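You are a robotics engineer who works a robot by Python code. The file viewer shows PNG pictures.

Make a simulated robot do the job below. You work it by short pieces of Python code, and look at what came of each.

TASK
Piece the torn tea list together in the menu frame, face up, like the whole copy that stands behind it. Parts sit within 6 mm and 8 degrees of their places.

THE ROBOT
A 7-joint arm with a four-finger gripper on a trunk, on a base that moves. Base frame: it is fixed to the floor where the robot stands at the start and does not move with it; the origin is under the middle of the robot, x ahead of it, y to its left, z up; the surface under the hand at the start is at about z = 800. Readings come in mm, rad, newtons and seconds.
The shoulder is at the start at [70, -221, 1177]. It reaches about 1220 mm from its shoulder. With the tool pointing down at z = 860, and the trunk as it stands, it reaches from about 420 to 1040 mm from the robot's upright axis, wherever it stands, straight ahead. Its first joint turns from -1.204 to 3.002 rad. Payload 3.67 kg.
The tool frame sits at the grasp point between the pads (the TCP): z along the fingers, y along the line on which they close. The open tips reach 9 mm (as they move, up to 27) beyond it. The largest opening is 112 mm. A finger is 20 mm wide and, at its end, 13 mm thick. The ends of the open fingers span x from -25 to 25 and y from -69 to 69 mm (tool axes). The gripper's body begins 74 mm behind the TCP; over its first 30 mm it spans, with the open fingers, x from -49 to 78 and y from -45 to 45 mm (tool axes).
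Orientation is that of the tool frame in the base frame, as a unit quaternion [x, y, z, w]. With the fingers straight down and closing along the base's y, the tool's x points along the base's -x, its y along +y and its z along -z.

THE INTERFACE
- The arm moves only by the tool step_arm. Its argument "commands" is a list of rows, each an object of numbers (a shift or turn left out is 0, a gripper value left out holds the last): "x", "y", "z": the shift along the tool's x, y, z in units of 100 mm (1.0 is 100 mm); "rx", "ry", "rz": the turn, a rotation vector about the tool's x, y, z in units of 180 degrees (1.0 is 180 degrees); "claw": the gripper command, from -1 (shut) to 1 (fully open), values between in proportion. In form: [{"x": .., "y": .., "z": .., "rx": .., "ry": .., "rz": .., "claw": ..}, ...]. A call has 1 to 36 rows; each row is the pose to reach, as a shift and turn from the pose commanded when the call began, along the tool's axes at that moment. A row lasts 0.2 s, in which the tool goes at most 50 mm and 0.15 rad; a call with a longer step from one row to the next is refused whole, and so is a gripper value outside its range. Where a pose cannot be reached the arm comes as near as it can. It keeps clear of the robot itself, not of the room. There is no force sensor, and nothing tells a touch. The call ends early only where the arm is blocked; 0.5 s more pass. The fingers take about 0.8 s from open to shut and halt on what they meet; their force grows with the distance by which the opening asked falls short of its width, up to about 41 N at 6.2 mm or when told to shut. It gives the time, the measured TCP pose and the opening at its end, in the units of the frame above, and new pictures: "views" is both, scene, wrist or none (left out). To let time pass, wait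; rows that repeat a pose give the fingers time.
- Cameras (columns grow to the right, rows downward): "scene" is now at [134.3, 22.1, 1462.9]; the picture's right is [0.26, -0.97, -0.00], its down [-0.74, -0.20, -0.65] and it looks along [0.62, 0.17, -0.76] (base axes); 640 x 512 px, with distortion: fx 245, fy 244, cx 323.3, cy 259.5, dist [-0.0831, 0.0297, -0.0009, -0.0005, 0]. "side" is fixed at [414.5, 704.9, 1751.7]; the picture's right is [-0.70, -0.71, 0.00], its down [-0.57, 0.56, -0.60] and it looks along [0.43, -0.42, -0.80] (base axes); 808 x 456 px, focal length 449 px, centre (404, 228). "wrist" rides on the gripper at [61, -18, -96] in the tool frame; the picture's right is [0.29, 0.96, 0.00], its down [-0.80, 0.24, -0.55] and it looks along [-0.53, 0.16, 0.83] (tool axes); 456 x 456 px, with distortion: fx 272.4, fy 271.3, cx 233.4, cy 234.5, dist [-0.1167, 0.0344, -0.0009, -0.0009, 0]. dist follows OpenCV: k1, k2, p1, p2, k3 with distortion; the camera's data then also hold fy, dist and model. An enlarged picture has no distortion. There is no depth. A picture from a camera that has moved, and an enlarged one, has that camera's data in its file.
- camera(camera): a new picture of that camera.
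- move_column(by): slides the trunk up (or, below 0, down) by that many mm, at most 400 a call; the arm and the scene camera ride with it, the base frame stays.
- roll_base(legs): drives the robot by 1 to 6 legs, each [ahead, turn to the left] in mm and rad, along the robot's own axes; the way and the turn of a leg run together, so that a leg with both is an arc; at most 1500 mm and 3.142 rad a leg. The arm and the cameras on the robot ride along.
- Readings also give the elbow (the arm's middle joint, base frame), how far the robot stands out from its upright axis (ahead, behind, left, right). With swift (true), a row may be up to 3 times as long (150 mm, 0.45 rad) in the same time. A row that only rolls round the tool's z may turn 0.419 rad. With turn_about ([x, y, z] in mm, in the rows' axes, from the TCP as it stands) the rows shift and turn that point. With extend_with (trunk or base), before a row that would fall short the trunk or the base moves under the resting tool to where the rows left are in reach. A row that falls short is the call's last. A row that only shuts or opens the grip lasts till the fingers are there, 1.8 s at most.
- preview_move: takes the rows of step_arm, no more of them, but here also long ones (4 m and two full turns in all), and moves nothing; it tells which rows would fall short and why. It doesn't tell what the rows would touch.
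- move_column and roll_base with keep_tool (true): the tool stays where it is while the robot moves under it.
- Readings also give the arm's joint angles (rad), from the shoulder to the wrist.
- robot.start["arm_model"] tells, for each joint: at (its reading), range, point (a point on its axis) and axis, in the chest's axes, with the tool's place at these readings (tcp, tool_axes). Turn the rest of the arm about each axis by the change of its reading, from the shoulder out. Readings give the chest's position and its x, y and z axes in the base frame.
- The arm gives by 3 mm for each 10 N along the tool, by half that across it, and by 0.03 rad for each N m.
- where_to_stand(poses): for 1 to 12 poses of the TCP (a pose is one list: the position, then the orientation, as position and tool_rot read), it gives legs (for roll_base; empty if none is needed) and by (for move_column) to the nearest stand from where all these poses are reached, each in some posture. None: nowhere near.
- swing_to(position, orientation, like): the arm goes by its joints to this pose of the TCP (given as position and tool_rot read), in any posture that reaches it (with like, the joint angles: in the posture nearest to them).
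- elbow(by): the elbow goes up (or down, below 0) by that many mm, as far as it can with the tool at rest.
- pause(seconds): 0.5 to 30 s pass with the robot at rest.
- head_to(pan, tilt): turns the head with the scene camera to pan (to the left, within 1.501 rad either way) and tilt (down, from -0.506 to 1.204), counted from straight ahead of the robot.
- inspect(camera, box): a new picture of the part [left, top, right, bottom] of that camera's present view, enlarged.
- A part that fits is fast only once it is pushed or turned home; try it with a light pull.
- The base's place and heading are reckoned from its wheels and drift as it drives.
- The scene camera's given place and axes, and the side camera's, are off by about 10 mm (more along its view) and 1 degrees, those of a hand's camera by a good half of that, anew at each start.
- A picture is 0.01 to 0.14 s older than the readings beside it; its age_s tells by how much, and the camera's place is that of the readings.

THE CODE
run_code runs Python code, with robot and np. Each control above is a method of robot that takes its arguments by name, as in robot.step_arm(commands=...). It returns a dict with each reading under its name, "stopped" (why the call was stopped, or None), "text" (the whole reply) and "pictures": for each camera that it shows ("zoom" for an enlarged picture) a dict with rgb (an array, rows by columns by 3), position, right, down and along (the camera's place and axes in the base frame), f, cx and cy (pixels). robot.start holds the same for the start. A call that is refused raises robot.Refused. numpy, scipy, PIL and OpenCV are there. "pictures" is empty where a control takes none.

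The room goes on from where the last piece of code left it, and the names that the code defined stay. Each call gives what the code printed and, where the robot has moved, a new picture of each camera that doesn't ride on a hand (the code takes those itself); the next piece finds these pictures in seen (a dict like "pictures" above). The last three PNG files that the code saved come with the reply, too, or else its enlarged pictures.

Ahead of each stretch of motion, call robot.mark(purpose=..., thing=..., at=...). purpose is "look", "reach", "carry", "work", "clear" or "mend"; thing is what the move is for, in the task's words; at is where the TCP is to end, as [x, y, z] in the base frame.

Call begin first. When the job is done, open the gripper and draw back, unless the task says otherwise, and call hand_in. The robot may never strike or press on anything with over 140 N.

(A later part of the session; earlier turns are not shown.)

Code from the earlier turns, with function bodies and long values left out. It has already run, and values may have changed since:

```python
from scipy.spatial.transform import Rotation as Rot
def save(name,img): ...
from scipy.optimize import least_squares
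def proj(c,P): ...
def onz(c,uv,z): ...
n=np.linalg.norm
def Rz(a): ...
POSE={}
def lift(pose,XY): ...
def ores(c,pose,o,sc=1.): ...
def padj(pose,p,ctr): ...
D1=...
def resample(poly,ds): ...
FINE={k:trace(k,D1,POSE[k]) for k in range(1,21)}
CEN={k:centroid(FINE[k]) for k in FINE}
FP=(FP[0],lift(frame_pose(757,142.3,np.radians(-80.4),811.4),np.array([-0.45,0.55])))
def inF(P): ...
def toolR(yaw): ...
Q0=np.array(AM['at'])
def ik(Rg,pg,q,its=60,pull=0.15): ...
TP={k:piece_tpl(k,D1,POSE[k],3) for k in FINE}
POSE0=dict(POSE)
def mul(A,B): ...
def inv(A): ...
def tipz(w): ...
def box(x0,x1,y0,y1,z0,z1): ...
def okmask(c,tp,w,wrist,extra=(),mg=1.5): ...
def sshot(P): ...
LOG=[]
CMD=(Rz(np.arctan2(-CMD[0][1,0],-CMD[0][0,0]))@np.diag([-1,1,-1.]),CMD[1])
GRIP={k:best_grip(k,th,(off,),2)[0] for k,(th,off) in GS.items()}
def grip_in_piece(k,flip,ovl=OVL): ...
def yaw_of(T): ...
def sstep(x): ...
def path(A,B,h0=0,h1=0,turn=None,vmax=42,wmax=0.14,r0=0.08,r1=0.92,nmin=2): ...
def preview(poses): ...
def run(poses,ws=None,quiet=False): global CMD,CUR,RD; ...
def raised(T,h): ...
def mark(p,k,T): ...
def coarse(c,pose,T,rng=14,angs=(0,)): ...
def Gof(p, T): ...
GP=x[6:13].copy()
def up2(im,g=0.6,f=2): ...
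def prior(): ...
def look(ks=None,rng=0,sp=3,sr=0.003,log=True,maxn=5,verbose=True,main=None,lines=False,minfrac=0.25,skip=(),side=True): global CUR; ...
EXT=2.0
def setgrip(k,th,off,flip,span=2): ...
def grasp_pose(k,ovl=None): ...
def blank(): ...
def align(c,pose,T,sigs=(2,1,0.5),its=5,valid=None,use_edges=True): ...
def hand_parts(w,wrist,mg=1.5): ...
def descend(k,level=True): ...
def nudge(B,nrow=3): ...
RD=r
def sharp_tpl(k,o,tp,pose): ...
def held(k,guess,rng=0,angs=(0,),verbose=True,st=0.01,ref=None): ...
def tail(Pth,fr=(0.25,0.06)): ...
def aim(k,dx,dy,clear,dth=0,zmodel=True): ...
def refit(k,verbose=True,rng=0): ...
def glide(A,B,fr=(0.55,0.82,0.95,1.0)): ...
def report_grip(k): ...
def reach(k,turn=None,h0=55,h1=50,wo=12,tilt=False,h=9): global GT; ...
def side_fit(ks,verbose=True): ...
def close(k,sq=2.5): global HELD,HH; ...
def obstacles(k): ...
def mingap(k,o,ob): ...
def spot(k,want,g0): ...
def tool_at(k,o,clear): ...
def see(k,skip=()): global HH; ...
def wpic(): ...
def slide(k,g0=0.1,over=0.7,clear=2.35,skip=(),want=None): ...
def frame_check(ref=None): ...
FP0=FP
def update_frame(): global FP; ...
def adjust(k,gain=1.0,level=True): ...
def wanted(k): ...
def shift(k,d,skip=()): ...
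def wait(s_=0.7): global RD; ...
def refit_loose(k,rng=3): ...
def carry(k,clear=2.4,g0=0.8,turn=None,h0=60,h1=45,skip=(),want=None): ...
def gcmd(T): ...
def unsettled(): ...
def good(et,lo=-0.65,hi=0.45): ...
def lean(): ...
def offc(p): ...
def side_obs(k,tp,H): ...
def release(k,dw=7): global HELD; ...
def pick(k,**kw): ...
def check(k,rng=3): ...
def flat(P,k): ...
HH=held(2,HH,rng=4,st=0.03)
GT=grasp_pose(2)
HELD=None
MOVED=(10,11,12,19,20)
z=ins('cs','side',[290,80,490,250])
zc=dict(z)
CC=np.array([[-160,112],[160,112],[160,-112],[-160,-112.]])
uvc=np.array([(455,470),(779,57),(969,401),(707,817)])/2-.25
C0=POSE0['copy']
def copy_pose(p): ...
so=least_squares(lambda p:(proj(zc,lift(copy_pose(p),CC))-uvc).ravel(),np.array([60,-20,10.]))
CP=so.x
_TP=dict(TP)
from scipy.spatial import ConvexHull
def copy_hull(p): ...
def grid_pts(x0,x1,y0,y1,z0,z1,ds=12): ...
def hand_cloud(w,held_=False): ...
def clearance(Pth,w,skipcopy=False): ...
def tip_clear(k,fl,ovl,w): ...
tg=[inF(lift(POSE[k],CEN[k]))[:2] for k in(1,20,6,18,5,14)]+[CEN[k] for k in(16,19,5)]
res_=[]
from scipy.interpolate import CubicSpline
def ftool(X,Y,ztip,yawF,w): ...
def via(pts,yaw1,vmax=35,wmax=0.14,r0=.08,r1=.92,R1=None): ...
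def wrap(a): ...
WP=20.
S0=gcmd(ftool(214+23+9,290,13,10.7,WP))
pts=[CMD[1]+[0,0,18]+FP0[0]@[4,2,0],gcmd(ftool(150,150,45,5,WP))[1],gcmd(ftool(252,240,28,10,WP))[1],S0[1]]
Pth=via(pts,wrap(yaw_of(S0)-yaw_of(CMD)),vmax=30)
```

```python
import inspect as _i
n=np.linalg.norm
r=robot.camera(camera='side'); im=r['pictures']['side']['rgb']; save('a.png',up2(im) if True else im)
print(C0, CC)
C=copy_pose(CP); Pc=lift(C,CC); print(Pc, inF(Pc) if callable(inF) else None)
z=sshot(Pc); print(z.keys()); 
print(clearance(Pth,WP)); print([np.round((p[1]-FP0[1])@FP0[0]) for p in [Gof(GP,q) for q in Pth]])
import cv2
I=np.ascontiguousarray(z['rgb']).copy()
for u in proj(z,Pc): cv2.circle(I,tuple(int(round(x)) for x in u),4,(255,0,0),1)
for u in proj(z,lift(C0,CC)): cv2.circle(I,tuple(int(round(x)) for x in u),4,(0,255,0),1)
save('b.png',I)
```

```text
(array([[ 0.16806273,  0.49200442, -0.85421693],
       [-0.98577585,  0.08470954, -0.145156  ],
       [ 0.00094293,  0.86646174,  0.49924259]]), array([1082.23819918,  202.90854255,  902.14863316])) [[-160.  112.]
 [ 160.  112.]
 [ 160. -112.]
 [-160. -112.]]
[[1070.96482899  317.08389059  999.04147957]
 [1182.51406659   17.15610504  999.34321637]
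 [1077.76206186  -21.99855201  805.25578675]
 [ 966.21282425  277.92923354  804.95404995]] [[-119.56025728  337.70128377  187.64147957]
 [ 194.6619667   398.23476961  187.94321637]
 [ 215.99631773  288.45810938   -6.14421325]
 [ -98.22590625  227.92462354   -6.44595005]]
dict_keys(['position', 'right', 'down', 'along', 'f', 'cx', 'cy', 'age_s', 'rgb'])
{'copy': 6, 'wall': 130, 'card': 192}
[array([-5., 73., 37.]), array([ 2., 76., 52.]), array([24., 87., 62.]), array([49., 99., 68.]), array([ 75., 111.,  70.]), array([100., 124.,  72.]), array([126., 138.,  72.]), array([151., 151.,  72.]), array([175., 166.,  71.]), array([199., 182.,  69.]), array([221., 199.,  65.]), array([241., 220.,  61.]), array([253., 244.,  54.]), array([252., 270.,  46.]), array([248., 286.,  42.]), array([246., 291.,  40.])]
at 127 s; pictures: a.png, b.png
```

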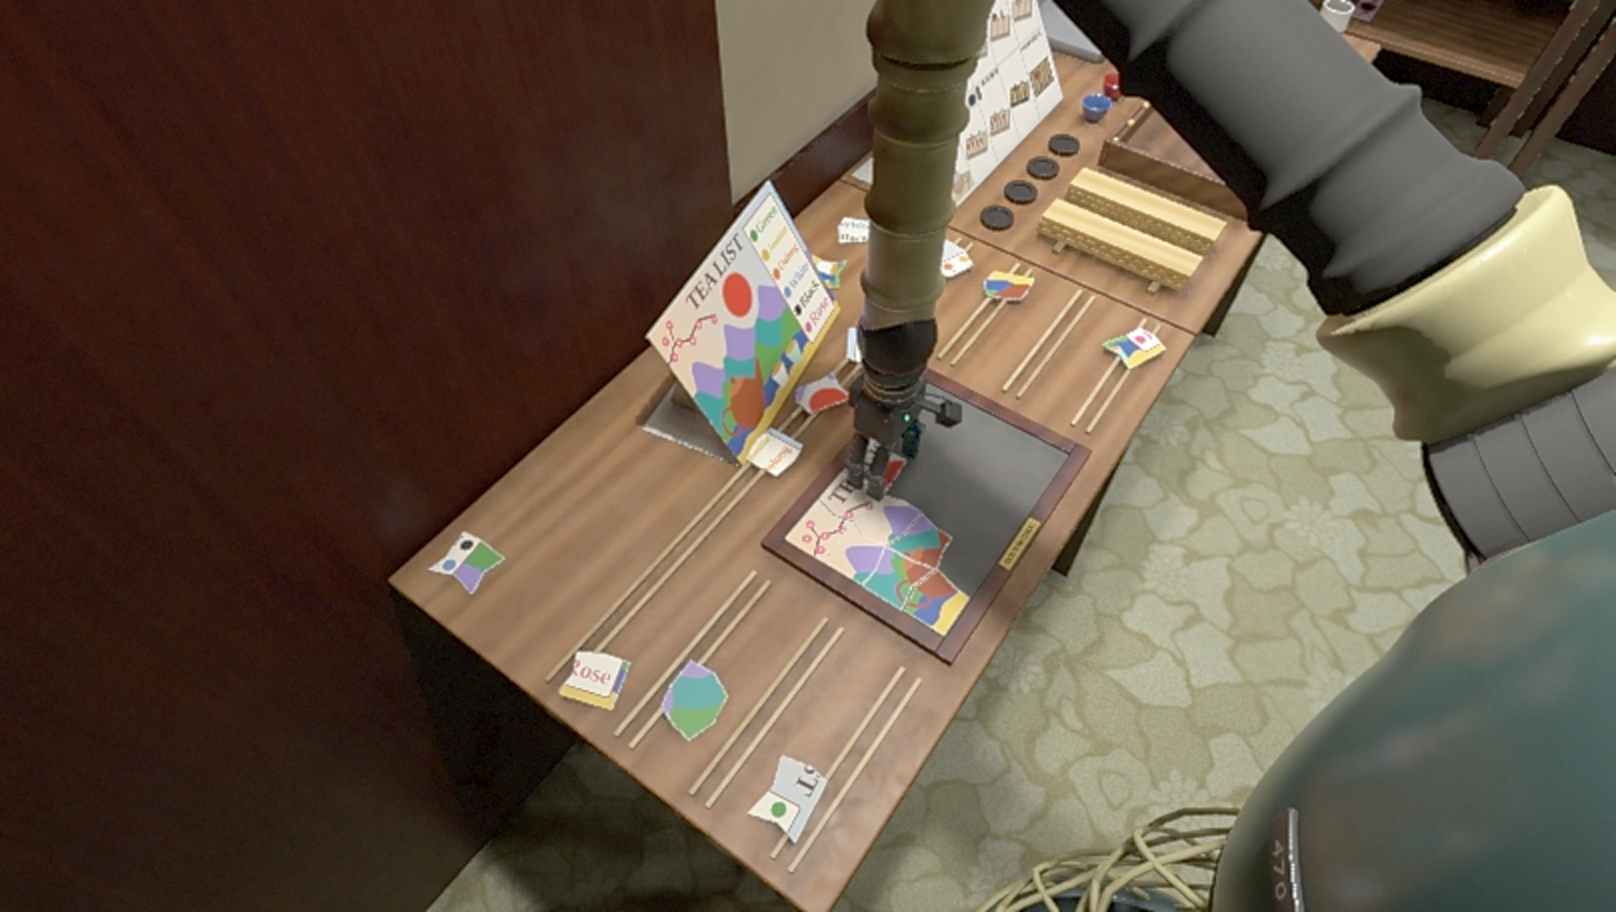

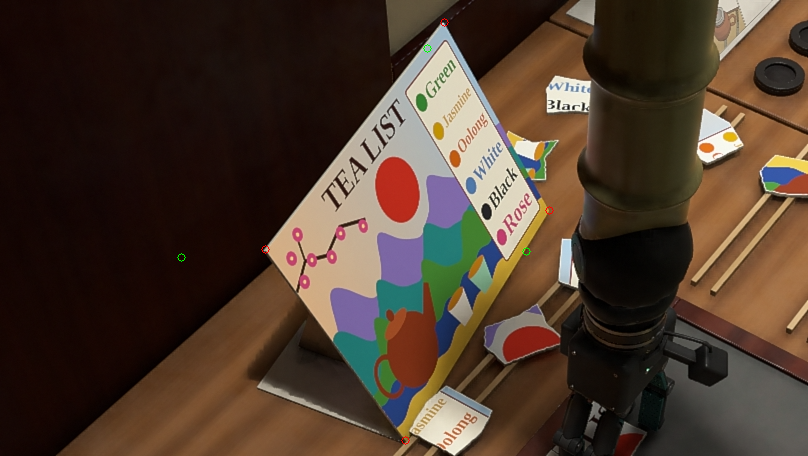

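```python
robot.mark(purpose='mend',thing='whole copy',at=[float(x) for x in Pth[-1][1]])
run(Pth,[None]*2+[WP]*(len(Pth)-2))
print(RD['width'],lean())
z=sshot(lift(copy_pose(CP),CC)); I=np.ascontiguousarray(z['rgb']).copy()
for u in proj(z,lift(copy_pose(CP),CC)): cv2.circle(I,tuple(int(round(x)) for x in u),4,(255,0,0),1)
save('b.png',I)
r=robot.camera(camera='wrist'); save('a.png',up2(r['pictures']['wrist']['rgb']))
```

```text
rows 16 t 130.9 stopped None w 19.5 read-cmd [ 0.2 -1.6 -1.5] [-0.0027  0.0036 -0.0011] q [1.922, 0.705, -0.428, 1.26, 0.33, -0.606, -0.862] chest z 1345.1
19.5 ('lean', array([ 0.0011, -0.0013]), 'chest', [143.0, 337.3, 1345.1])
at 131 s; pictures: scene, side, b.png, a.png
```

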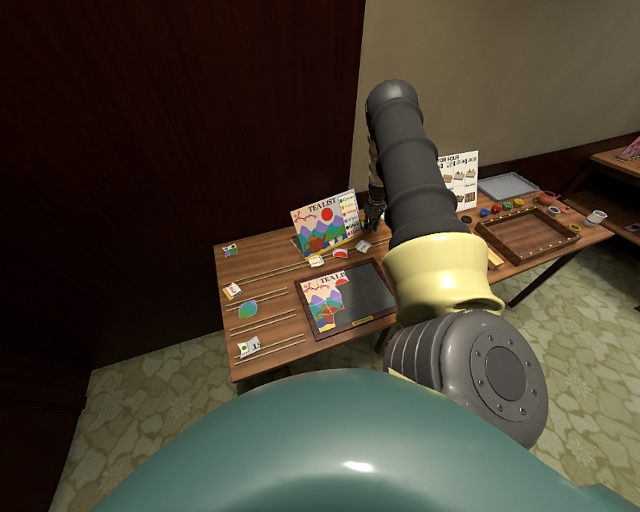

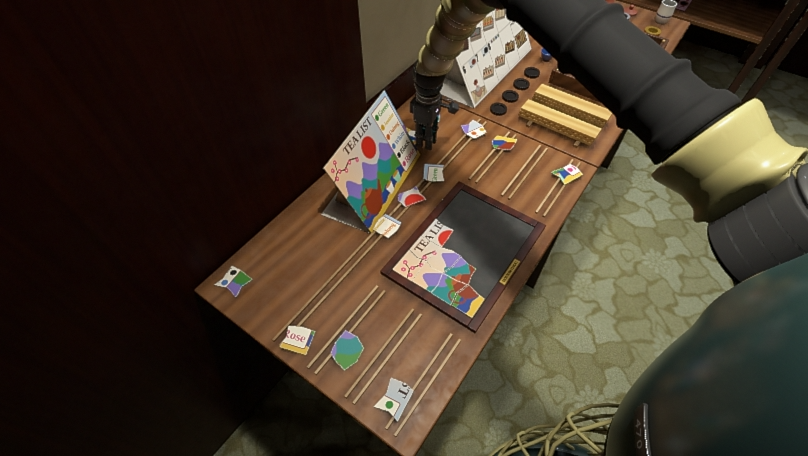

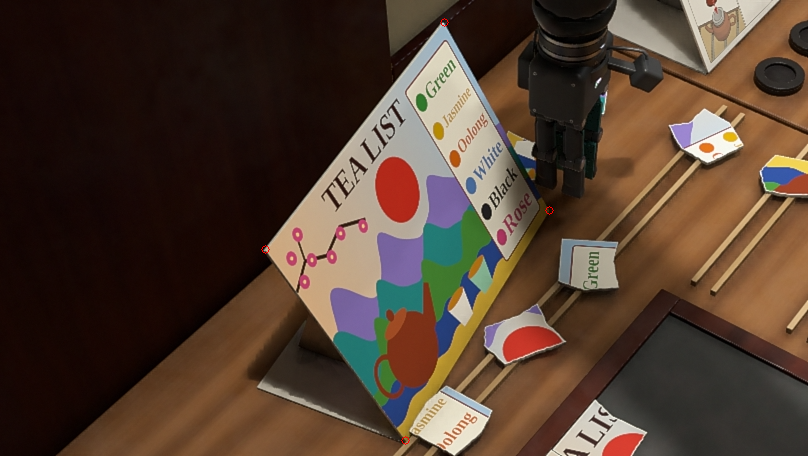

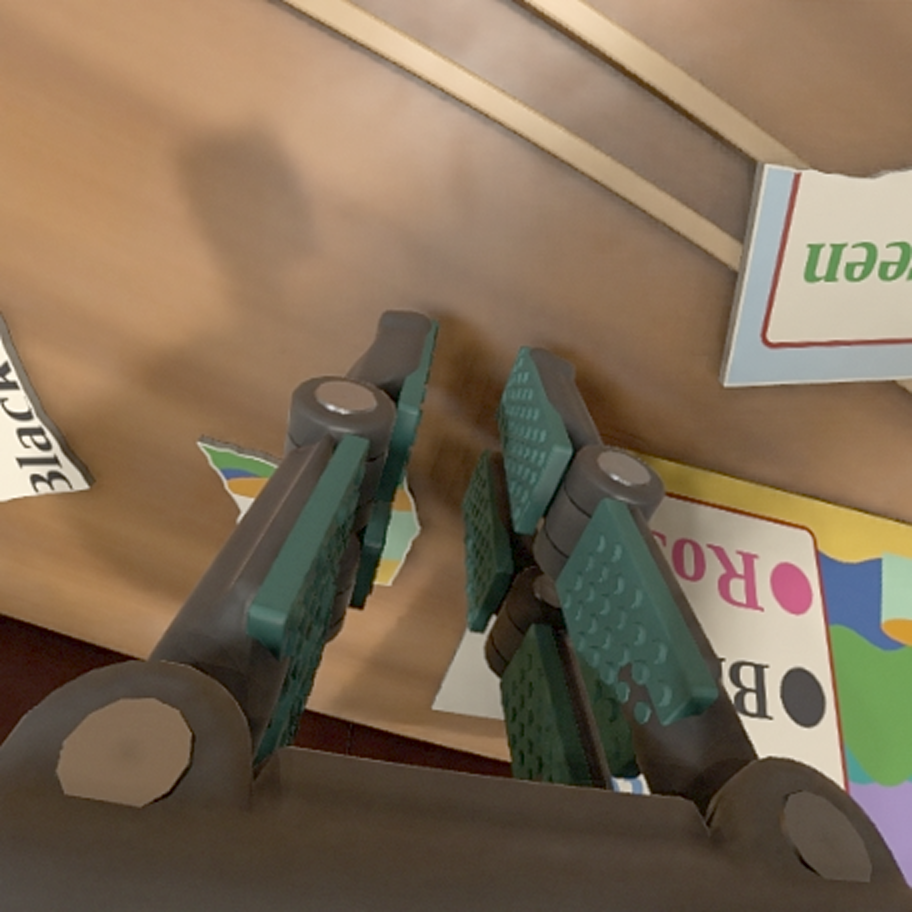

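```python
def fit_copy(show='b.png'):
    global CP
    z=sshot(lift(copy_pose(CP),CC)); I=np.ascontiguousarray(z['rgb']).copy()
    return z
S1=gcmd(ftool(210,284,13,7.5,WP))
Pp=glide(CMD,S1,(0.1,0.25,0.42,0.6,0.78,0.92,1)); print(preview(Pp))
robot.mark(purpose='mend',thing='whole copy',at=[float(x) for x in S1[1]])
run(Pp)
z=sshot(lift(copy_pose([25,-10,7]),CC)); I=np.ascontiguousarray(z['rgb']).copy()
for u in proj(z,lift(copy_pose(CP),CC)): cv2.circle(I,tuple(int(round(x)) for x in u),4,(255,0,0),1)
for u in proj(z,lift(C0,CC)): cv2.circle(I,tuple(int(round(x)) for x in u),4,(0,255,0),1)
save('b.png',I); ZC=z
r=robot.camera(camera='wrist'); save('a.png',up2(r['pictures']['wrist']['rgb']))
```

```text
every row is in reach
rows 7 t 133.2 stopped None w 19.5 read-cmd [0.3 0.7 0.1] [ 0.0014  0.0043 -0.0021] q [1.939, 0.656, -0.428, 1.332, 0.354, -0.565, -0.794] chest z 1346.6
at 133 s; pictures: scene, side, b.png, a.png
```

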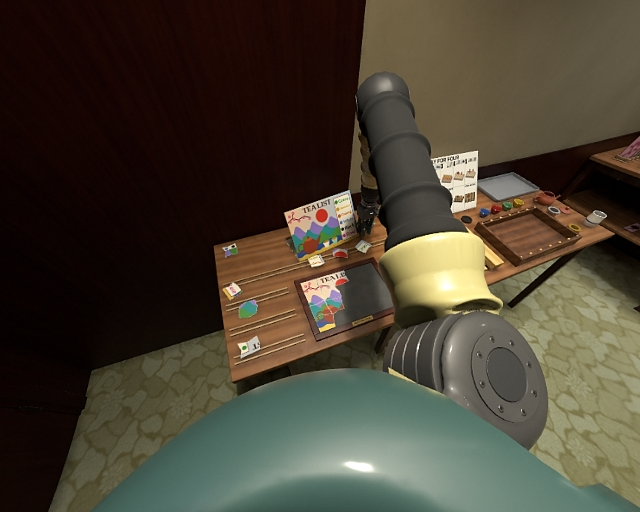

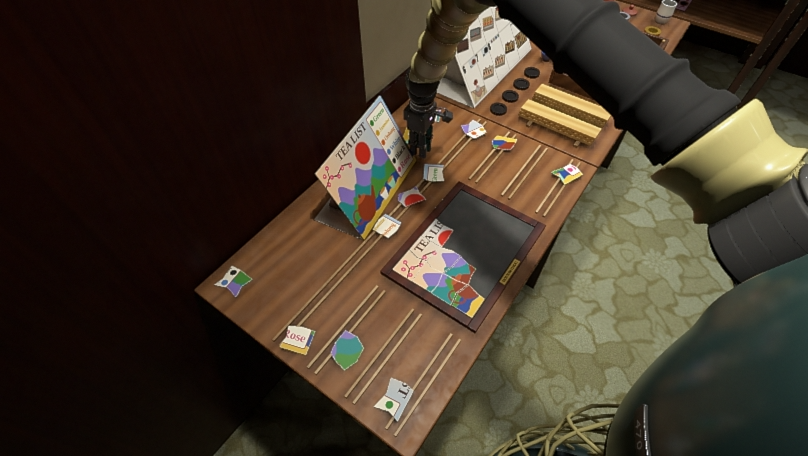

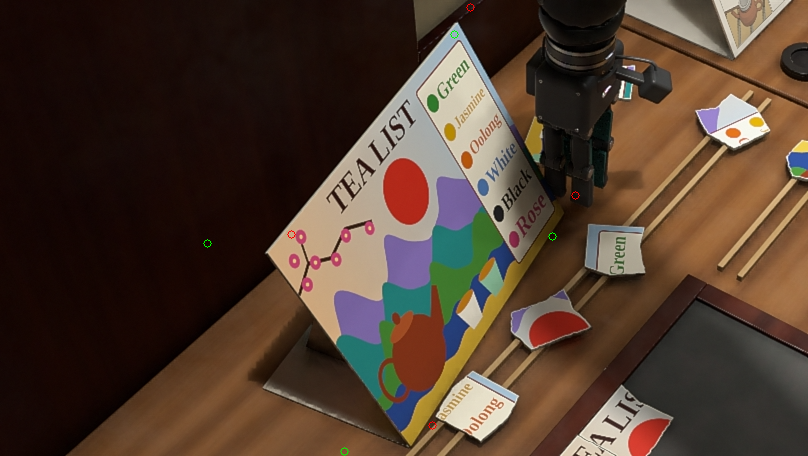

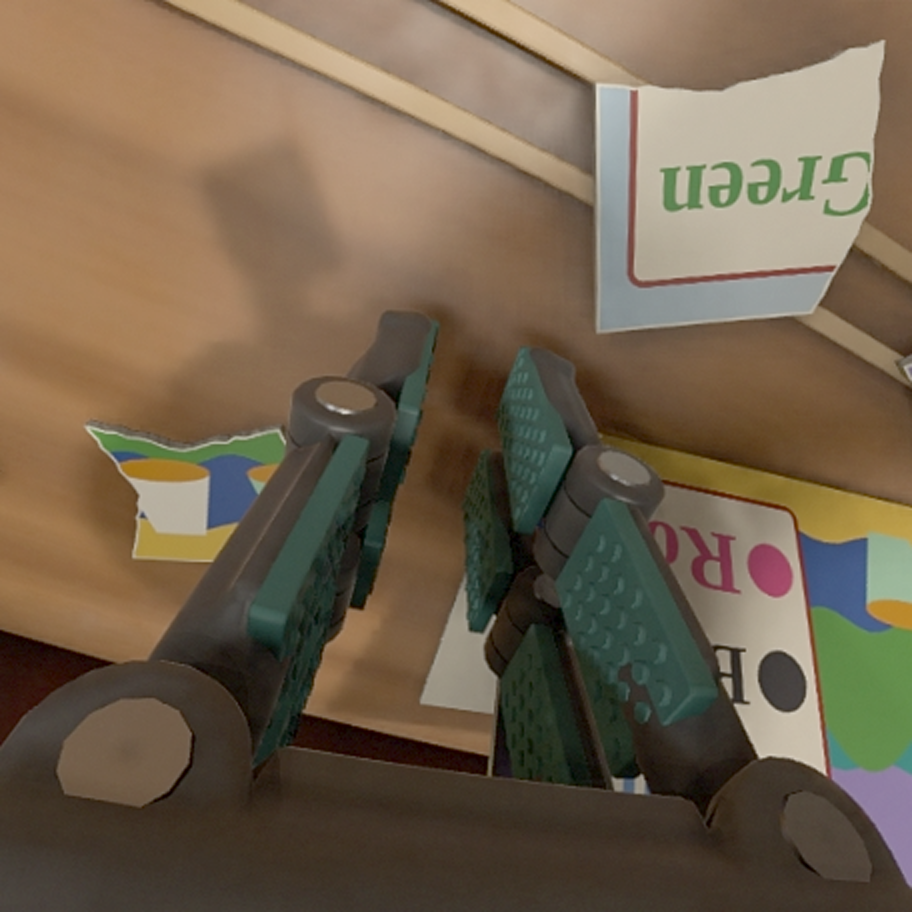

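```python
uv=np.array([[266,252.5],[457,22.5],[563,211],[409.5,447]]); wt=np.array([1,1,.3,1])[:,None]
so=least_squares(lambda p:((proj(ZC,lift(copy_pose(p),CC))-uv)*wt).ravel(),CP); print(so.x,so.fun.round(1)); CP=so.x
print(inF(lift(copy_pose(CP),CC)).round(1)); print(inF(lift(C0,CC)).round(1))
```

```text
[ 25.78797119 -18.26579332   9.49837072] [ 0.2  0.3 -0.1  0.3  0.2  0.6 -0.2 -0.7]
[[-146.5  339.9  187.6]
 [ 168.9  393.7  187.9]
 [ 187.9  283.5   -6.1]
 [-127.5  229.7   -6.4]]
[[-165.4  385.4  187.6]
 [ 154.6  386.4  187.9]
 [ 155.2  274.6   -6.1]
 [-164.8  273.6   -6.4]]
at 133 s; pictures: none, as the robot has not moved
```

```python
S1=gcmd(ftool(186,280,13,7.5,WP))
Pp=glide(CMD,S1,(0.15,0.4,0.68,0.9,1)); print(preview(Pp))
robot.mark(purpose='mend',thing='whole copy',at=[float(x) for x in S1[1]])
run(Pp)
z=sshot(lift(copy_pose([0,-10,7]),CC)); I=np.ascontiguousarray(z['rgb']).copy()
for u in proj(z,lift(copy_pose([2,-19,8.5]),CC)): cv2.circle(I,tuple(int(round(x)) for x in u),4,(255,0,0),1); print(u)
for u in proj(z,lift(C0,CC)): cv2.circle(I,tuple(int(round(x)) for x in u),4,(0,255,0),1)
save('b.png',I); ZC=z
```

```text
every row is in reach
rows 5 t 134.4 stopped None w 19.5 read-cmd [-2.4  0.9 -0.7] [-0.0006  0.004  -0.0021] q [1.953, 0.628, -0.422, 1.379, 0.358, -0.534, -0.778] chest z 1346.6
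[263.20560101 251.46018381]
[461.62626303  21.72590854]
[568.1994121 211.2878798]
[407.04477191 444.01896211]
at 134 s; pictures: scene, side, b.png
```

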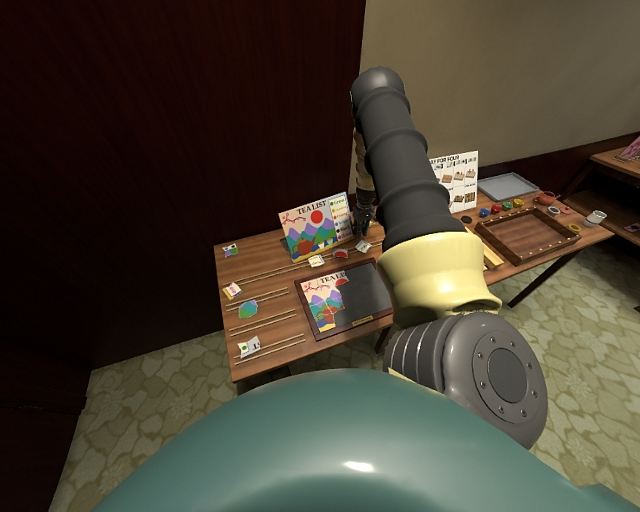

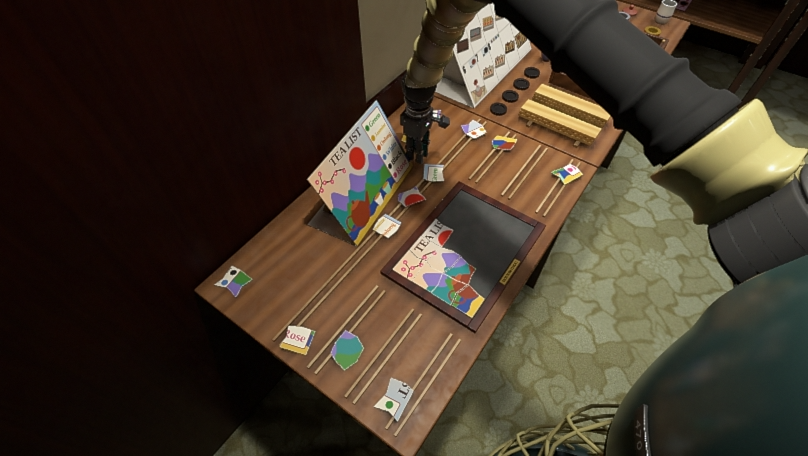

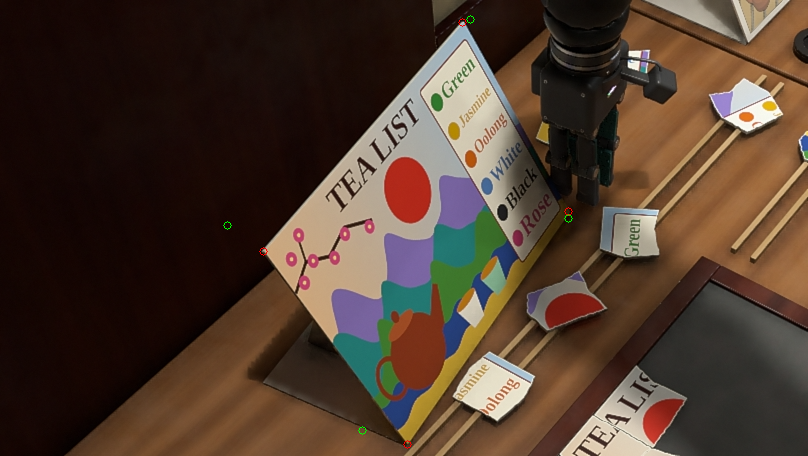

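```python
uv=np.array([[263.5,251.5],[462,22],[568,211],[407,444]])
so=least_squares(lambda p:((proj(ZC,lift(copy_pose(p),CC))-uv)*wt).ravel(),[2,-19,8.5]); print(so.x,so.fun.round(1)); CP=so.x
print(inF(lift(copy_pose(CP),CC)).round(1))
import dis
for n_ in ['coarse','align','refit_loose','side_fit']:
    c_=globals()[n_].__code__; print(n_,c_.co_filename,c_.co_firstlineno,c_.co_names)
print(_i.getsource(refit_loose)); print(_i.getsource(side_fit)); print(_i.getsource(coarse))
```

```text
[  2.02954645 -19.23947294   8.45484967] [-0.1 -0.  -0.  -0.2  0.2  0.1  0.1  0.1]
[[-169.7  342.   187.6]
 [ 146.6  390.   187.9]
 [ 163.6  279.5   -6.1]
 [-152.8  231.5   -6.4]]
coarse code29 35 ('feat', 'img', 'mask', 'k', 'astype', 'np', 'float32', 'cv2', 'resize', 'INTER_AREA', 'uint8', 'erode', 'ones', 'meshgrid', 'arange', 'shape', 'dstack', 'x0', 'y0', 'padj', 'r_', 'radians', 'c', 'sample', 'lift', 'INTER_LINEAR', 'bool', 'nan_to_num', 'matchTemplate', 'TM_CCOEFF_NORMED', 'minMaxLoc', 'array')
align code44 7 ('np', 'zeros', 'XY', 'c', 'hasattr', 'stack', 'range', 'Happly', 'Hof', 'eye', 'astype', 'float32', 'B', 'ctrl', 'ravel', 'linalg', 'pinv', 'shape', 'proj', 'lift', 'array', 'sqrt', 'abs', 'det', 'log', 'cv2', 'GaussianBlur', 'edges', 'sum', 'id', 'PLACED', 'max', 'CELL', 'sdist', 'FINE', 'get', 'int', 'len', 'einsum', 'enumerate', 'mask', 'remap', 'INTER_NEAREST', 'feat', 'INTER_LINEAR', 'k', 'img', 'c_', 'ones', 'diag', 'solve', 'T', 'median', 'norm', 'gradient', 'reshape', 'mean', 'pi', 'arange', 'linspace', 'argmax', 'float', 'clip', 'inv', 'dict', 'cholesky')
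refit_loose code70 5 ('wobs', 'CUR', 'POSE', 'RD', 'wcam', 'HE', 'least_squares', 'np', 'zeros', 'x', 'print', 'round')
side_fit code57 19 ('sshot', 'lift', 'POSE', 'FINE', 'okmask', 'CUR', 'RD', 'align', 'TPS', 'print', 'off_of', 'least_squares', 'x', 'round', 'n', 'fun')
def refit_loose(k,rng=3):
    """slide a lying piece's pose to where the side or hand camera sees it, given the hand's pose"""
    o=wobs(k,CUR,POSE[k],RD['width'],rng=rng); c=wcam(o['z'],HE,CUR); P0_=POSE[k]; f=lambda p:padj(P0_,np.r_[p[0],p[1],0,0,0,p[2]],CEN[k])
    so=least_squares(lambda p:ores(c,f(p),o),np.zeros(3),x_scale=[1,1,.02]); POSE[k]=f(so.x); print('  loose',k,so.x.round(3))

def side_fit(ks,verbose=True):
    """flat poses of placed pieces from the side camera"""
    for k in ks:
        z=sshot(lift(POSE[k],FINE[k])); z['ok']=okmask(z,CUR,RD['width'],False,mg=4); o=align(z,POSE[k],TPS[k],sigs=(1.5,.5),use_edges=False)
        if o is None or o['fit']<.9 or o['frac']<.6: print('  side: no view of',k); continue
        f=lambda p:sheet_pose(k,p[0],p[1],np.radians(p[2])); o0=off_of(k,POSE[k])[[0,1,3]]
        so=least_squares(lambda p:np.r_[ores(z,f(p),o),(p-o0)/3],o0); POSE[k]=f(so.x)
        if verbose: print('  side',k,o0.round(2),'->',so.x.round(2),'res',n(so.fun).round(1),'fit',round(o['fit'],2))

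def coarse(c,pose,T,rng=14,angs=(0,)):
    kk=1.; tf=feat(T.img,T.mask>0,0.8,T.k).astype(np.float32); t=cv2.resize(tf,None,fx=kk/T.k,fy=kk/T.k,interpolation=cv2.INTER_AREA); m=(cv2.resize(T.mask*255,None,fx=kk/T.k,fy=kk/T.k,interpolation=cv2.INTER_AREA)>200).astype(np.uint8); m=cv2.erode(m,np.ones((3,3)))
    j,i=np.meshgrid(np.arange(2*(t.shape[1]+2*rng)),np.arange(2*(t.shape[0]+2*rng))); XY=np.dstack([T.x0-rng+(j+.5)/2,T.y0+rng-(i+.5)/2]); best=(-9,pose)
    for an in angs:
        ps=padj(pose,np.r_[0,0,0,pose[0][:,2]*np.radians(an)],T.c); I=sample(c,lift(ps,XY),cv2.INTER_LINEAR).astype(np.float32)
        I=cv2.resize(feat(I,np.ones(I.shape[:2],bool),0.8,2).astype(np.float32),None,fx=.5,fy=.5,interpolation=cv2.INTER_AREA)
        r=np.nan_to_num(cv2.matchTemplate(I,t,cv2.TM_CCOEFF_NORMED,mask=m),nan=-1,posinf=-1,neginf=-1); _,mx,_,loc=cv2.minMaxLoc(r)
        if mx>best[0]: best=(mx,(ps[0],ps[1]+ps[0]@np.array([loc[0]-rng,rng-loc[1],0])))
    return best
at 134 s; pictures: none, as the robot has not moved
```

```python
CUR=prior()
def side_loose(k,rng=12,angs=(0,),apply=True,show=False):
    z=sshot(lift(POSE[k],FINE[k])); z['ok']=okmask(z,CUR,RD['width'],False,mg=4)
    s,P0_=coarse(z,POSE[k],TP[k],rng,angs) if rng else (1,POSE[k])
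    o=align(z,P0_,TP[k],sigs=(2,1,.5),use_edges=False)
    if o is None: print(k,'no view'); return None
    f=lambda p:padj(P0_,np.r_[p[0],p[1],0,0,0,p[2]],CEN[k])
    so=least_squares(lambda p:ores(z,f(p),o),np.zeros(3),x_scale=[1,1,.02]); P=f(so.x)
    so6=least_squares(lambda p:ores(z,padj(P,p,CEN[k]),o),np.zeros(6),x_scale=[1,1,1,.02,.02,.02])
    d=inF(lift(P,CEN[k][None]))[0]-inF(lift(POSE[k],CEN[k][None]))[0]; da=np.degrees(Rot.from_matrix(P[0]@POSE[k][0].T).as_rotvec())
    print(k,'coarse',round(s,2),'fit',round(o['fit'],2),'frac',round(o['frac'],2),'moved',d.round(2),da.round(2),'res',n(so.fun).round(1),'6dof',so6.x.round(3),n(so6.fun).round(1))
    if apply: POSE[k]=P
    if show:
        I=np.ascontiguousarray(z['rgb']).copy()
        for u in proj(z,lift(P,resample(FINE[k],2))): cv2.circle(I,tuple(int(round(x)) for x in u),1,(255,0,0),-1)
        save(show,I)
    return P
P10=side_loose(10,16,range(-20,21,4),apply=False,show='a.png')
for k in (11,12,14,16,18,9,6,5,1): side_loose(k,3,apply=False)
```

```text
10 coarse 0.96 fit 1.0 frac 1.0 moved [ 0.96 -2.03 -0.  ] [ 0.01  0.   -3.62] res 0.3 6dof [-0.052  0.046  0.092  0.     0.001 -0.   ] 0.2
11 coarse 1.0 fit 1.0 frac 1.0 moved [-0.01  0.01  0.  ] [0.   0.   0.03] res 2.8 6dof [ 1.026 -1.062 -1.72   0.001  0.001  0.   ] 1.1
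12 coarse 0.96 fit 0.99 frac 1.0 moved [-0.01 -0.    0.  ] [-0.    0.   -0.01] res 0.6 6dof [-0.151  0.18   0.245 -0.    -0.    -0.   ] 0.4
14 coarse 1.0 fit 1.0 frac 1.0 moved [ 0.01 -0.    0.  ] [-0.   -0.   -0.02] res 1.1 6dof [ 0.346 -0.514 -0.528  0.     0.    -0.   ] 0.9
16 coarse 1.0 fit 1.0 frac 1.0 moved [ 0.02 -0.    0.  ] [ 0.   -0.    0.01] res 1.8 6dof [ 0.905 -1.642 -1.654 -0.001 -0.    -0.   ] 0.9
18 coarse 0.99 fit 1.0 frac 1.0 moved [-0.03 -0.04  0.  ] [ 0.    0.   -0.01] res 2.1 6dof [-0.336  1.057  1.033  0.001  0.001 -0.   ] 2.0
9 coarse 0.97 fit 0.99 frac 1.0 moved [ 0.   -0.03  0.  ] [-0.   -0.    0.01] res 0.8 6dof [ 0.16  -0.137 -0.735 -0.001  0.001 -0.   ] 0.3
6 coarse 0.99 fit 1.0 frac 1.0 moved [0.   0.03 0.  ] [-0.    0.   -0.02] res 2.6 6dof [ 0.857 -0.42  -2.292 -0.    -0.001 -0.   ] 0.4
5 coarse 0.98 fit 1.0 frac 1.0 moved [0.01 0.01 0.  ] [-0.   -0.    0.01] res 1.2 6dof [ 0.452 -0.112 -0.956 -0.003 -0.003 -0.001] 0.8
1 coarse 0.99 fit 1.0 frac 1.0 moved [-0.02  0.02  0.  ] [-0. -0. -0.] res 1.6 6dof [ 0.885 -0.122 -1.232  0.001 -0.001  0.   ] 1.0
at 134 s; pictures: a.png
```

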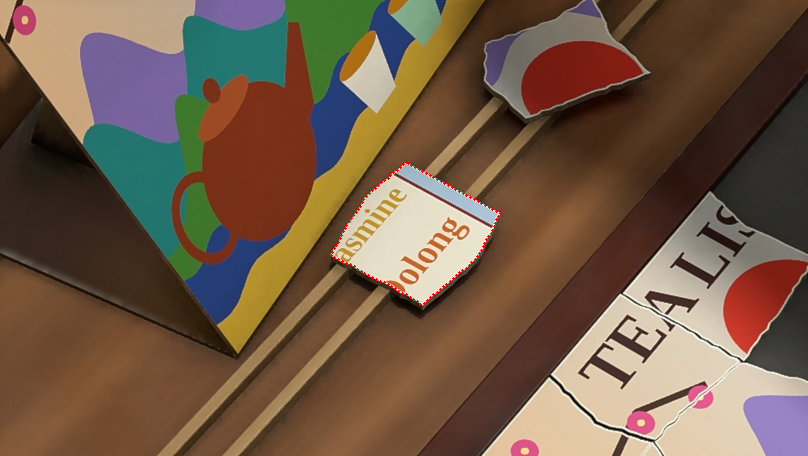

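```python
POSE[10]=P10
def Fp(X,Y,zt,yawF=0,w=WP): return gcmd(ftool(X,Y,zt,yawF,w))
S2=Fp(-125,204,9,4); 
dy=wrap(np.arctan2(S2[0][1,1],S2[0][0,1])-np.arctan2(CMD[0][1,1],CMD[0][0,1]))
Pth=via([Fp(192,262,20)[1],Fp(165,215,32)[1],Fp(40,185,36)[1],Fp(-95,180,24)[1],S2[1]],dy,vmax=38,R1=S2[0])
S3=Fp(-125,254,9,1); 
print(np.degrees(dy),len(Pth),clearance(Pth,WP),[np.round((p[1]-FP0[1])@FP0[0]).tolist() for p in [Gof(GP,q) for q in Pth]])
print(preview(Pth+glide(S2,S3,(0.5,1))))
_c=CMD
for i in range(len(Pth)):
    CMD=Pth[i-1] if i else _c
    print(i,clearance([Pth[i]],WP)['copy'],end='; ')
CMD=_c
```

```text
-3.499999999999986 13 {'copy': -1, 'wall': 145, 'card': 256} [[190.0, 275.0, 43.0], [191.0, 255.0, 50.0], [175.0, 225.0, 57.0], [145.0, 205.0, 62.0], [110.0, 195.0, 63.0], [73.0, 190.0, 63.0], [37.0, 186.0, 63.0], [0.0, 181.0, 62.0], [-37.0, 178.0, 60.0], [-73.0, 177.0, 56.0], [-105.0, 186.0, 47.0], [-120.0, 200.0, 39.0], [-125.0, 205.0, 36.0]]
every row is in reach
0 -1; 1 1; 2 24; 3 47; 4 60; 5 62; 6 60; 7 59; 8 56; 9 50; 10 34; 11 16; 12 9;
at 134 s; pictures: scene, side
```

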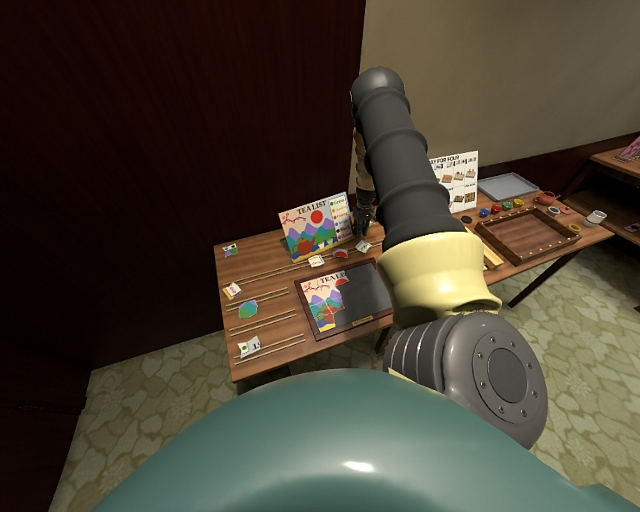

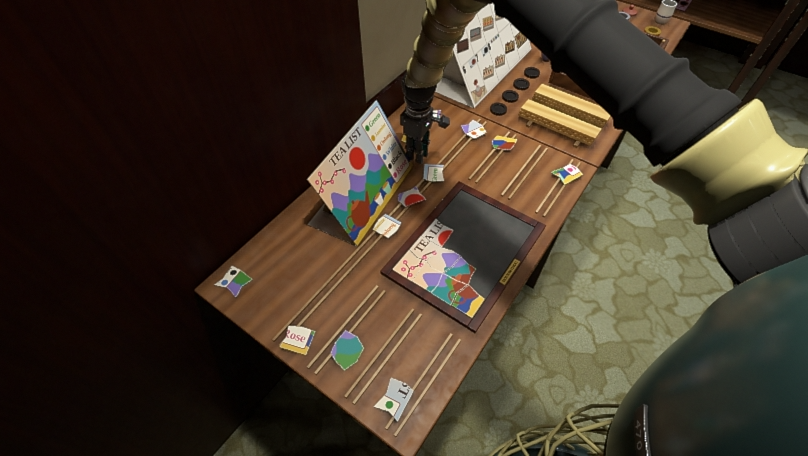

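```python
Pth=via([Fp(197,262,20)[1],Fp(168,215,32)[1],Fp(40,185,36)[1],Fp(-95,180,24)[1],S2[1]],dy,vmax=38,R1=S2[0])
S3=Fp(-125,250,9,1.5)
Pp=Pth+glide(S2,S3,(0.16,0.33,0.5,0.67,0.83,0.95,1)); print(preview(Pp))
robot.mark(purpose='mend',thing='whole copy',at=[float(x) for x in S3[1]])
run(Pp)
z=sshot(lift(copy_pose([0,-10,7]),CC)); I=np.ascontiguousarray(z['rgb']).copy()
for u in proj(z,lift(copy_pose(CP),CC)): cv2.circle(I,tuple(int(round(x)) for x in u),4,(255,0,0),1)
for u in proj(z,lift(C0,CC)): cv2.circle(I,tuple(int(round(x)) for x in u),4,(0,255,0),1); print(u)
save('b.png',I); ZC=z
```

```text
every row is in reach
rows 20 t 138.8 stopped None w 19.5 read-cmd [-1.5  0.7  0.3] [ 0.0026 -0.0058  0.0019] q [1.96, 0.199, -0.288, 1.649, 0.576, -0.361, -0.482] chest z 1347.3
[227.14019962 224.90406021]
[470.46391836  18.79406361]
[567.69389131 218.37999879]
[361.81141685 430.4333281 ]
at 139 s; pictures: scene, side, b.png
```

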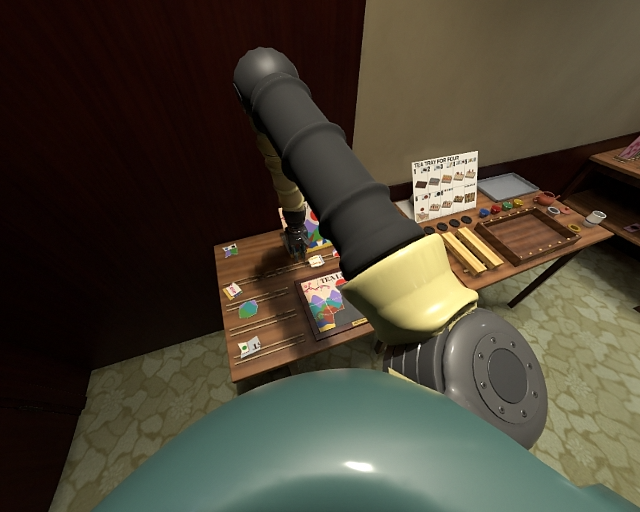

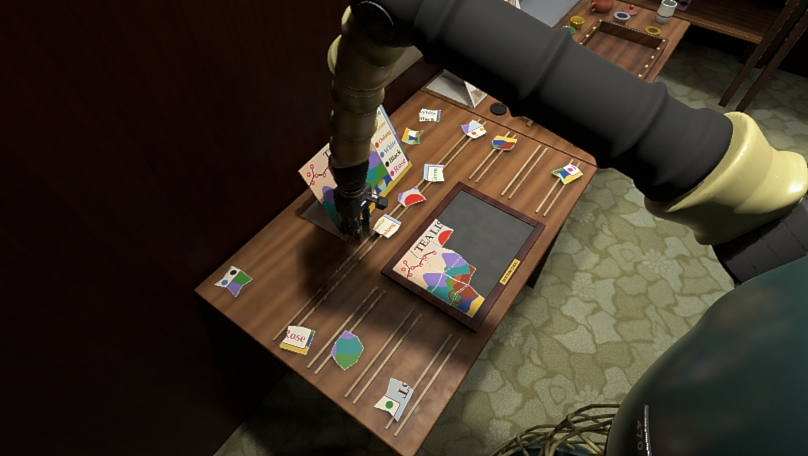

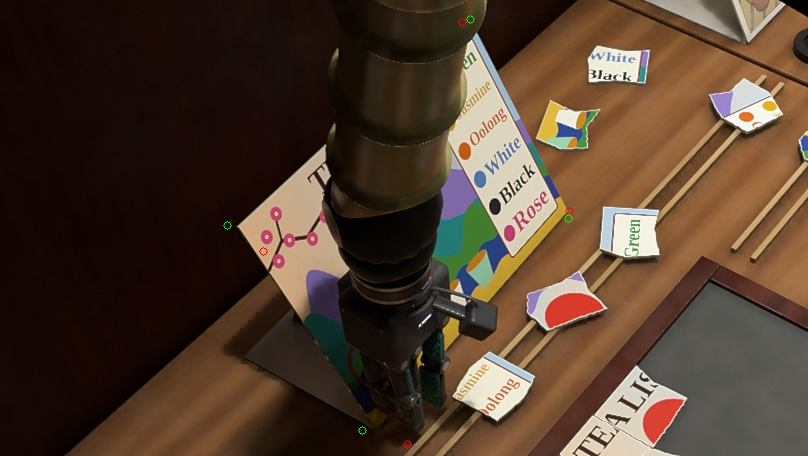

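```python
uv=np.array([[237,225.5],[462,22],[566.5,212],[372,429]]); wt=np.array([1,0,1,.7])[:,None]
so=least_squares(lambda p:((proj(ZC,lift(copy_pose(p),CC))-uv)*wt).ravel(),[2,0,1]); print(so.x,so.fun.round(1)); CP=so.x
CUR=prior()
for k in (19,20,10): side_loose(k,3,apply=False)
```

```text
[ 5.31866866 -0.39348766  2.22030484] [-0.9  0.5  0.  -0.   0.6 -0.3  0.7 -0.5]
19 coarse 1.0 fit 1.0 frac 1.0 moved [ 0.01 -0.01  0.  ] [-0.   -0.    0.01] res 1.1 6dof [ 1.069 -1.105 -1.375 -0.001 -0.001 -0.   ] 0.6
20 coarse 0.99 fit 1.0 frac 1.0 moved [0.   0.03 0.  ] [-0.   -0.   -0.01] res 0.3 6dof [ 0.037 -0.042 -0.046 -0.     0.    -0.   ] 0.3
10 coarse 0.97 fit 1.0 frac 0.94 moved [-0. -0.  0.] [-0.  0. -0.] res 0.5 6dof [-0.018  0.016  0.032 -0.     0.001 -0.   ] 0.2
at 139 s; pictures: 769_zoom.png, 770_zoom.png, 771_zoom.png
```

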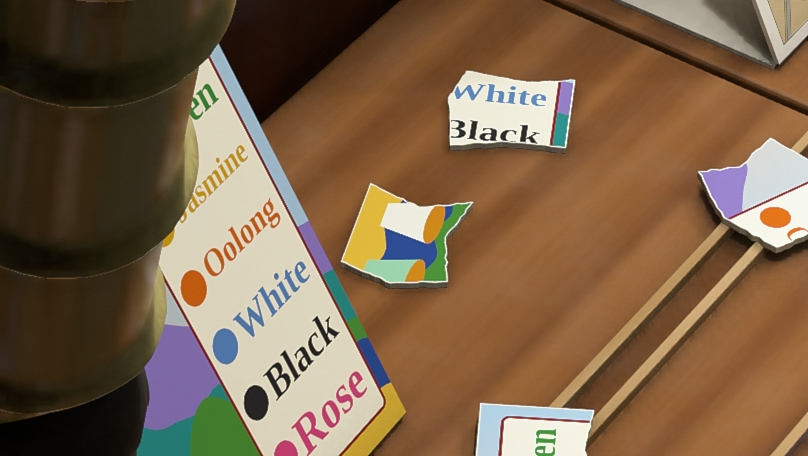

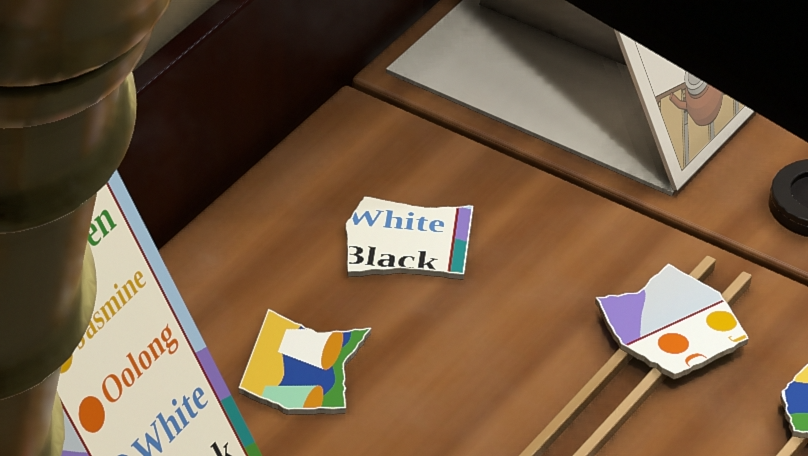

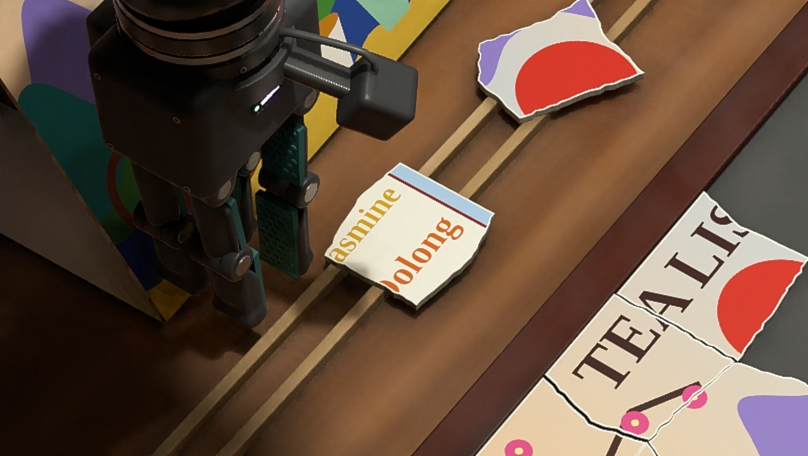

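```python
def plan_to(A,h0,h1,turn,pts,vmax):
    if pts is None: return path(CMD,A,h0,h1,turn=turn,vmax=vmax,wmax=0.14)
    dy=wrap(yaw_of(A)-yaw_of(CMD))
    if turn is not None and np.sign(dy)!=turn: dy+=turn*2*np.pi
    return via(list(pts)+[A[1]],dy,vmax=vmax,R1=A[0])
def safe(Pth,w,first=0,mn=8):
    global CMD
    t=preview(Pth)
    if 'every row' not in t: print(t); raise RuntimeError('reach')
    c0=CMD
    try:
        if first: CMD=Pth[first-1]
        cl=clearance(Pth[first:],w)
    finally: CMD=c0
    print('  rows',len(Pth),'clearance',cl)
    if min(cl.values())<mn: raise RuntimeError('too near')
def reach(k,turn=None,h0=55,h1=50,wo=12,tilt=False,h=9,pts=None,dry=False,first=0,mn=8,wfrom=3):
    global GT
    GT=grasp_pose(k); B=gcmd(GT)
    if tilt: B=(Rz(-GP[5])@GT[0],B[1])
    A=(B[0],B[1]-B[0][:,2]*h); Pth=plan_to(A,h0,h1,turn,pts,42)+glide(A,B,(0.45,0.75,0.92,0.99,1))
    w=GRIP[k]['w']+wo
    if dry: print([np.round((p[1]-FP0[1])@FP0[0]).astype(int).tolist()+[round(np.degrees(yaw_of(p)))] for p in [Gof(GP,q) for q in Pth]])
    safe(Pth,max(w,RD['width']),first,mn)
    if dry: return Pth
    if abs(w-RD['width'])<3.5: w=None if RD['width']>GRIP[k]['w']+9.5 else RD['width']+3.8
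    mark('reach',k,B); run(Pth,[None]*wfrom+[w]*(len(Pth)-wfrom))
    look(main=k,rng=5,maxn=3,minfrac=0.45); return report_grip(k)
def carry(k,clear=2.4,g0=0.8,turn=None,h0=60,h1=45,skip=(),want=None,pts=None,dry=False,mn=8):
    o,g=spot(k,wanted(k) if want is None else want,g0); print('  target',o.round(2),'gap',round(g,2))
    B=gcmd(tool_at(k,o,clear)); A=raised(B,9); Pth=plan_to(A,h0,h1,turn,pts,40)+glide(A,B,(0.45,0.75,0.92,0.99,1))
    if dry: print([np.round((p[1]-FP0[1])@FP0[0]).astype(int).tolist()+[round(np.degrees(yaw_of(p)))] for p in [Gof(GP,q) for q in Pth]])
    safe(Pth,RD['width'],0,mn)
    if dry: return Pth
    mark('carry',k,B); run(Pth); see(k,skip)
    if unsettled(): wait(0.8); LOG.pop(); see(k,skip)
    return o
def Fxyz(X,Y,Z):
    "commanded position for a TCP at frame coords"
    return gcmd((toolR(0),FP0[0]@np.array([X,Y,Z],float)+FP0[1]))[1]
setgrip(11,7,0,0)
print(inF(grasp_pose(11)[1][None]), yaw_of(CMD), RD['joints'] if 'joints' in RD else RD.keys())
try: reach(11,pts=[Fxyz(-118,222,52),Fxyz(-40,178,72),Fxyz(45,198,62)],dry=True,first=2)
except Exception as e: print(e)
blank()
```

```text
11 th 7.0 off 0 w 68.7 stab 20 cover 25 [5. 7.] [-25.  25.] yaw -16 -> -164 rim clearance 105.1 54.8
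[[ 56.20908924 212.54606197  21.72387686]] 0.19846431912803825 dict_keys(['stopped', 'text', 'time', 'position', 'tool_rot', 'width', 'joint angles', 'elbow', "joints allow a turn about the tool's z of", 'trunk travel left (down, up)', 'robot x, y, heading', 'stands out', 'chest position', 'chest axes', 'head pan, tilt', 'pictures'])
[[-124, 244, 40, 11], [-119, 225, 51, 11], [-94, 200, 63, 7], [-59, 183, 70, 1], [-20, 179, 74, -6], [18, 187, 72, -13], [49, 202, 58, -16], [55, 211, 38, -16], [56, 214, 31, -16], [56, 214, 27, -16], [56, 214, 24, -16], [56, 214, 23, -16], [56, 214, 22, -16], [56, 214, 22, -16]]
  rows 14 clearance {'copy': 15, 'wall': 199, 'card': 392}
at 139 s; pictures: scene, side, x.png
```

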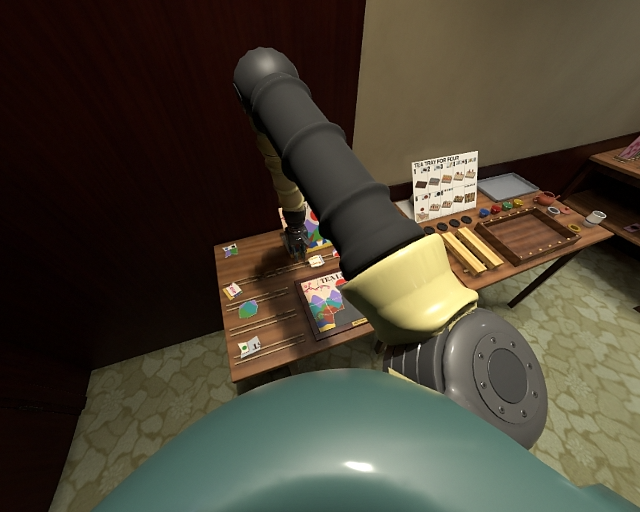

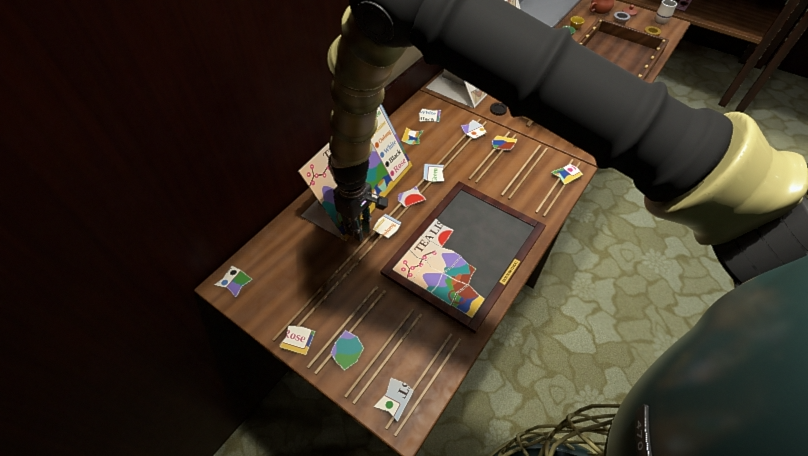

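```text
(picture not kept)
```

```python
pts11=[Fxyz(-118,222,52),Fxyz(-40,178,72),Fxyz(48,202,62)]
Pth=reach(11,pts=pts11,dry=True,first=2)
B=gcmd(mul(FP,grip_in_piece(11,0)))
Pq=Pth[2::4]+[Pth[-1]]+path(Pth[-1],B,60,45)[::3]+[B]
print(preview(Pq))
t=preview(Pq)
if 'every row' in t:
    ok=pick(11,pts=pts11,first=2); print(ok)
```

```text
[[-124, 244, 40, 11], [-118, 224, 52, 11], [-93, 199, 63, 7], [-58, 182, 70, 1], [-19, 180, 74, -6], [19, 189, 73, -13], [50, 205, 60, -16], [56, 212, 39, -16], [56, 214, 31, -16], [56, 214, 27, -16], [56, 214, 24, -16], [56, 214, 23, -16], [56, 214, 22, -16], [56, 214, 22, -16]]
  rows 14 clearance {'copy': 15, 'wall': 199, 'card': 392}
every row is in reach
  rows 14 clearance {'copy': 15, 'wall': 199, 'card': 392}
rows 14 t 142.1 stopped None w 80.3 read-cmd [-1.5  0.6  0.1] [-0.002   0.0003 -0.0008] q [1.965, 0.431, -0.408, 1.669, 0.693, -0.346, -0.377] chest z 1349.1
look [(11, 0.96, 1.0, 5.5), (10, 0.98, 0.61, 0.7)] []
  corr [ 0.49  0.42 -0.54] sd [0.1  0.07 0.11] off cmd [-0.61  0.36 -0.54] [0.0027 0.0025 0.0028]
  to grip, tool axes [ 0.52 -0.32 -0.39] rot [-0.0001 -0.0049 -0.0028]
  before [ 0.42 -1.85 21.47] [ 0.0047 -0.0013]
rows 1 t 142.9 stopped None w 69.8 read-cmd [-1.  -0.9 -0.3] [ 0.0025  0.0037 -0.0008] q [1.965, 0.435, -0.408, 1.667, 0.693, -0.347, -0.377] chest z 1349.1
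held 11 fit 0.98 res 2.2 edges 96/0.09 centre [ 1.11 -0.77 21.12] normal [ 0.0041 -0.0067] y -35.25 34.89 w/2 34.9 overlap 1.96 2.35 turn 2.35
True
at 143 s; pictures: scene, side, tips.png
```

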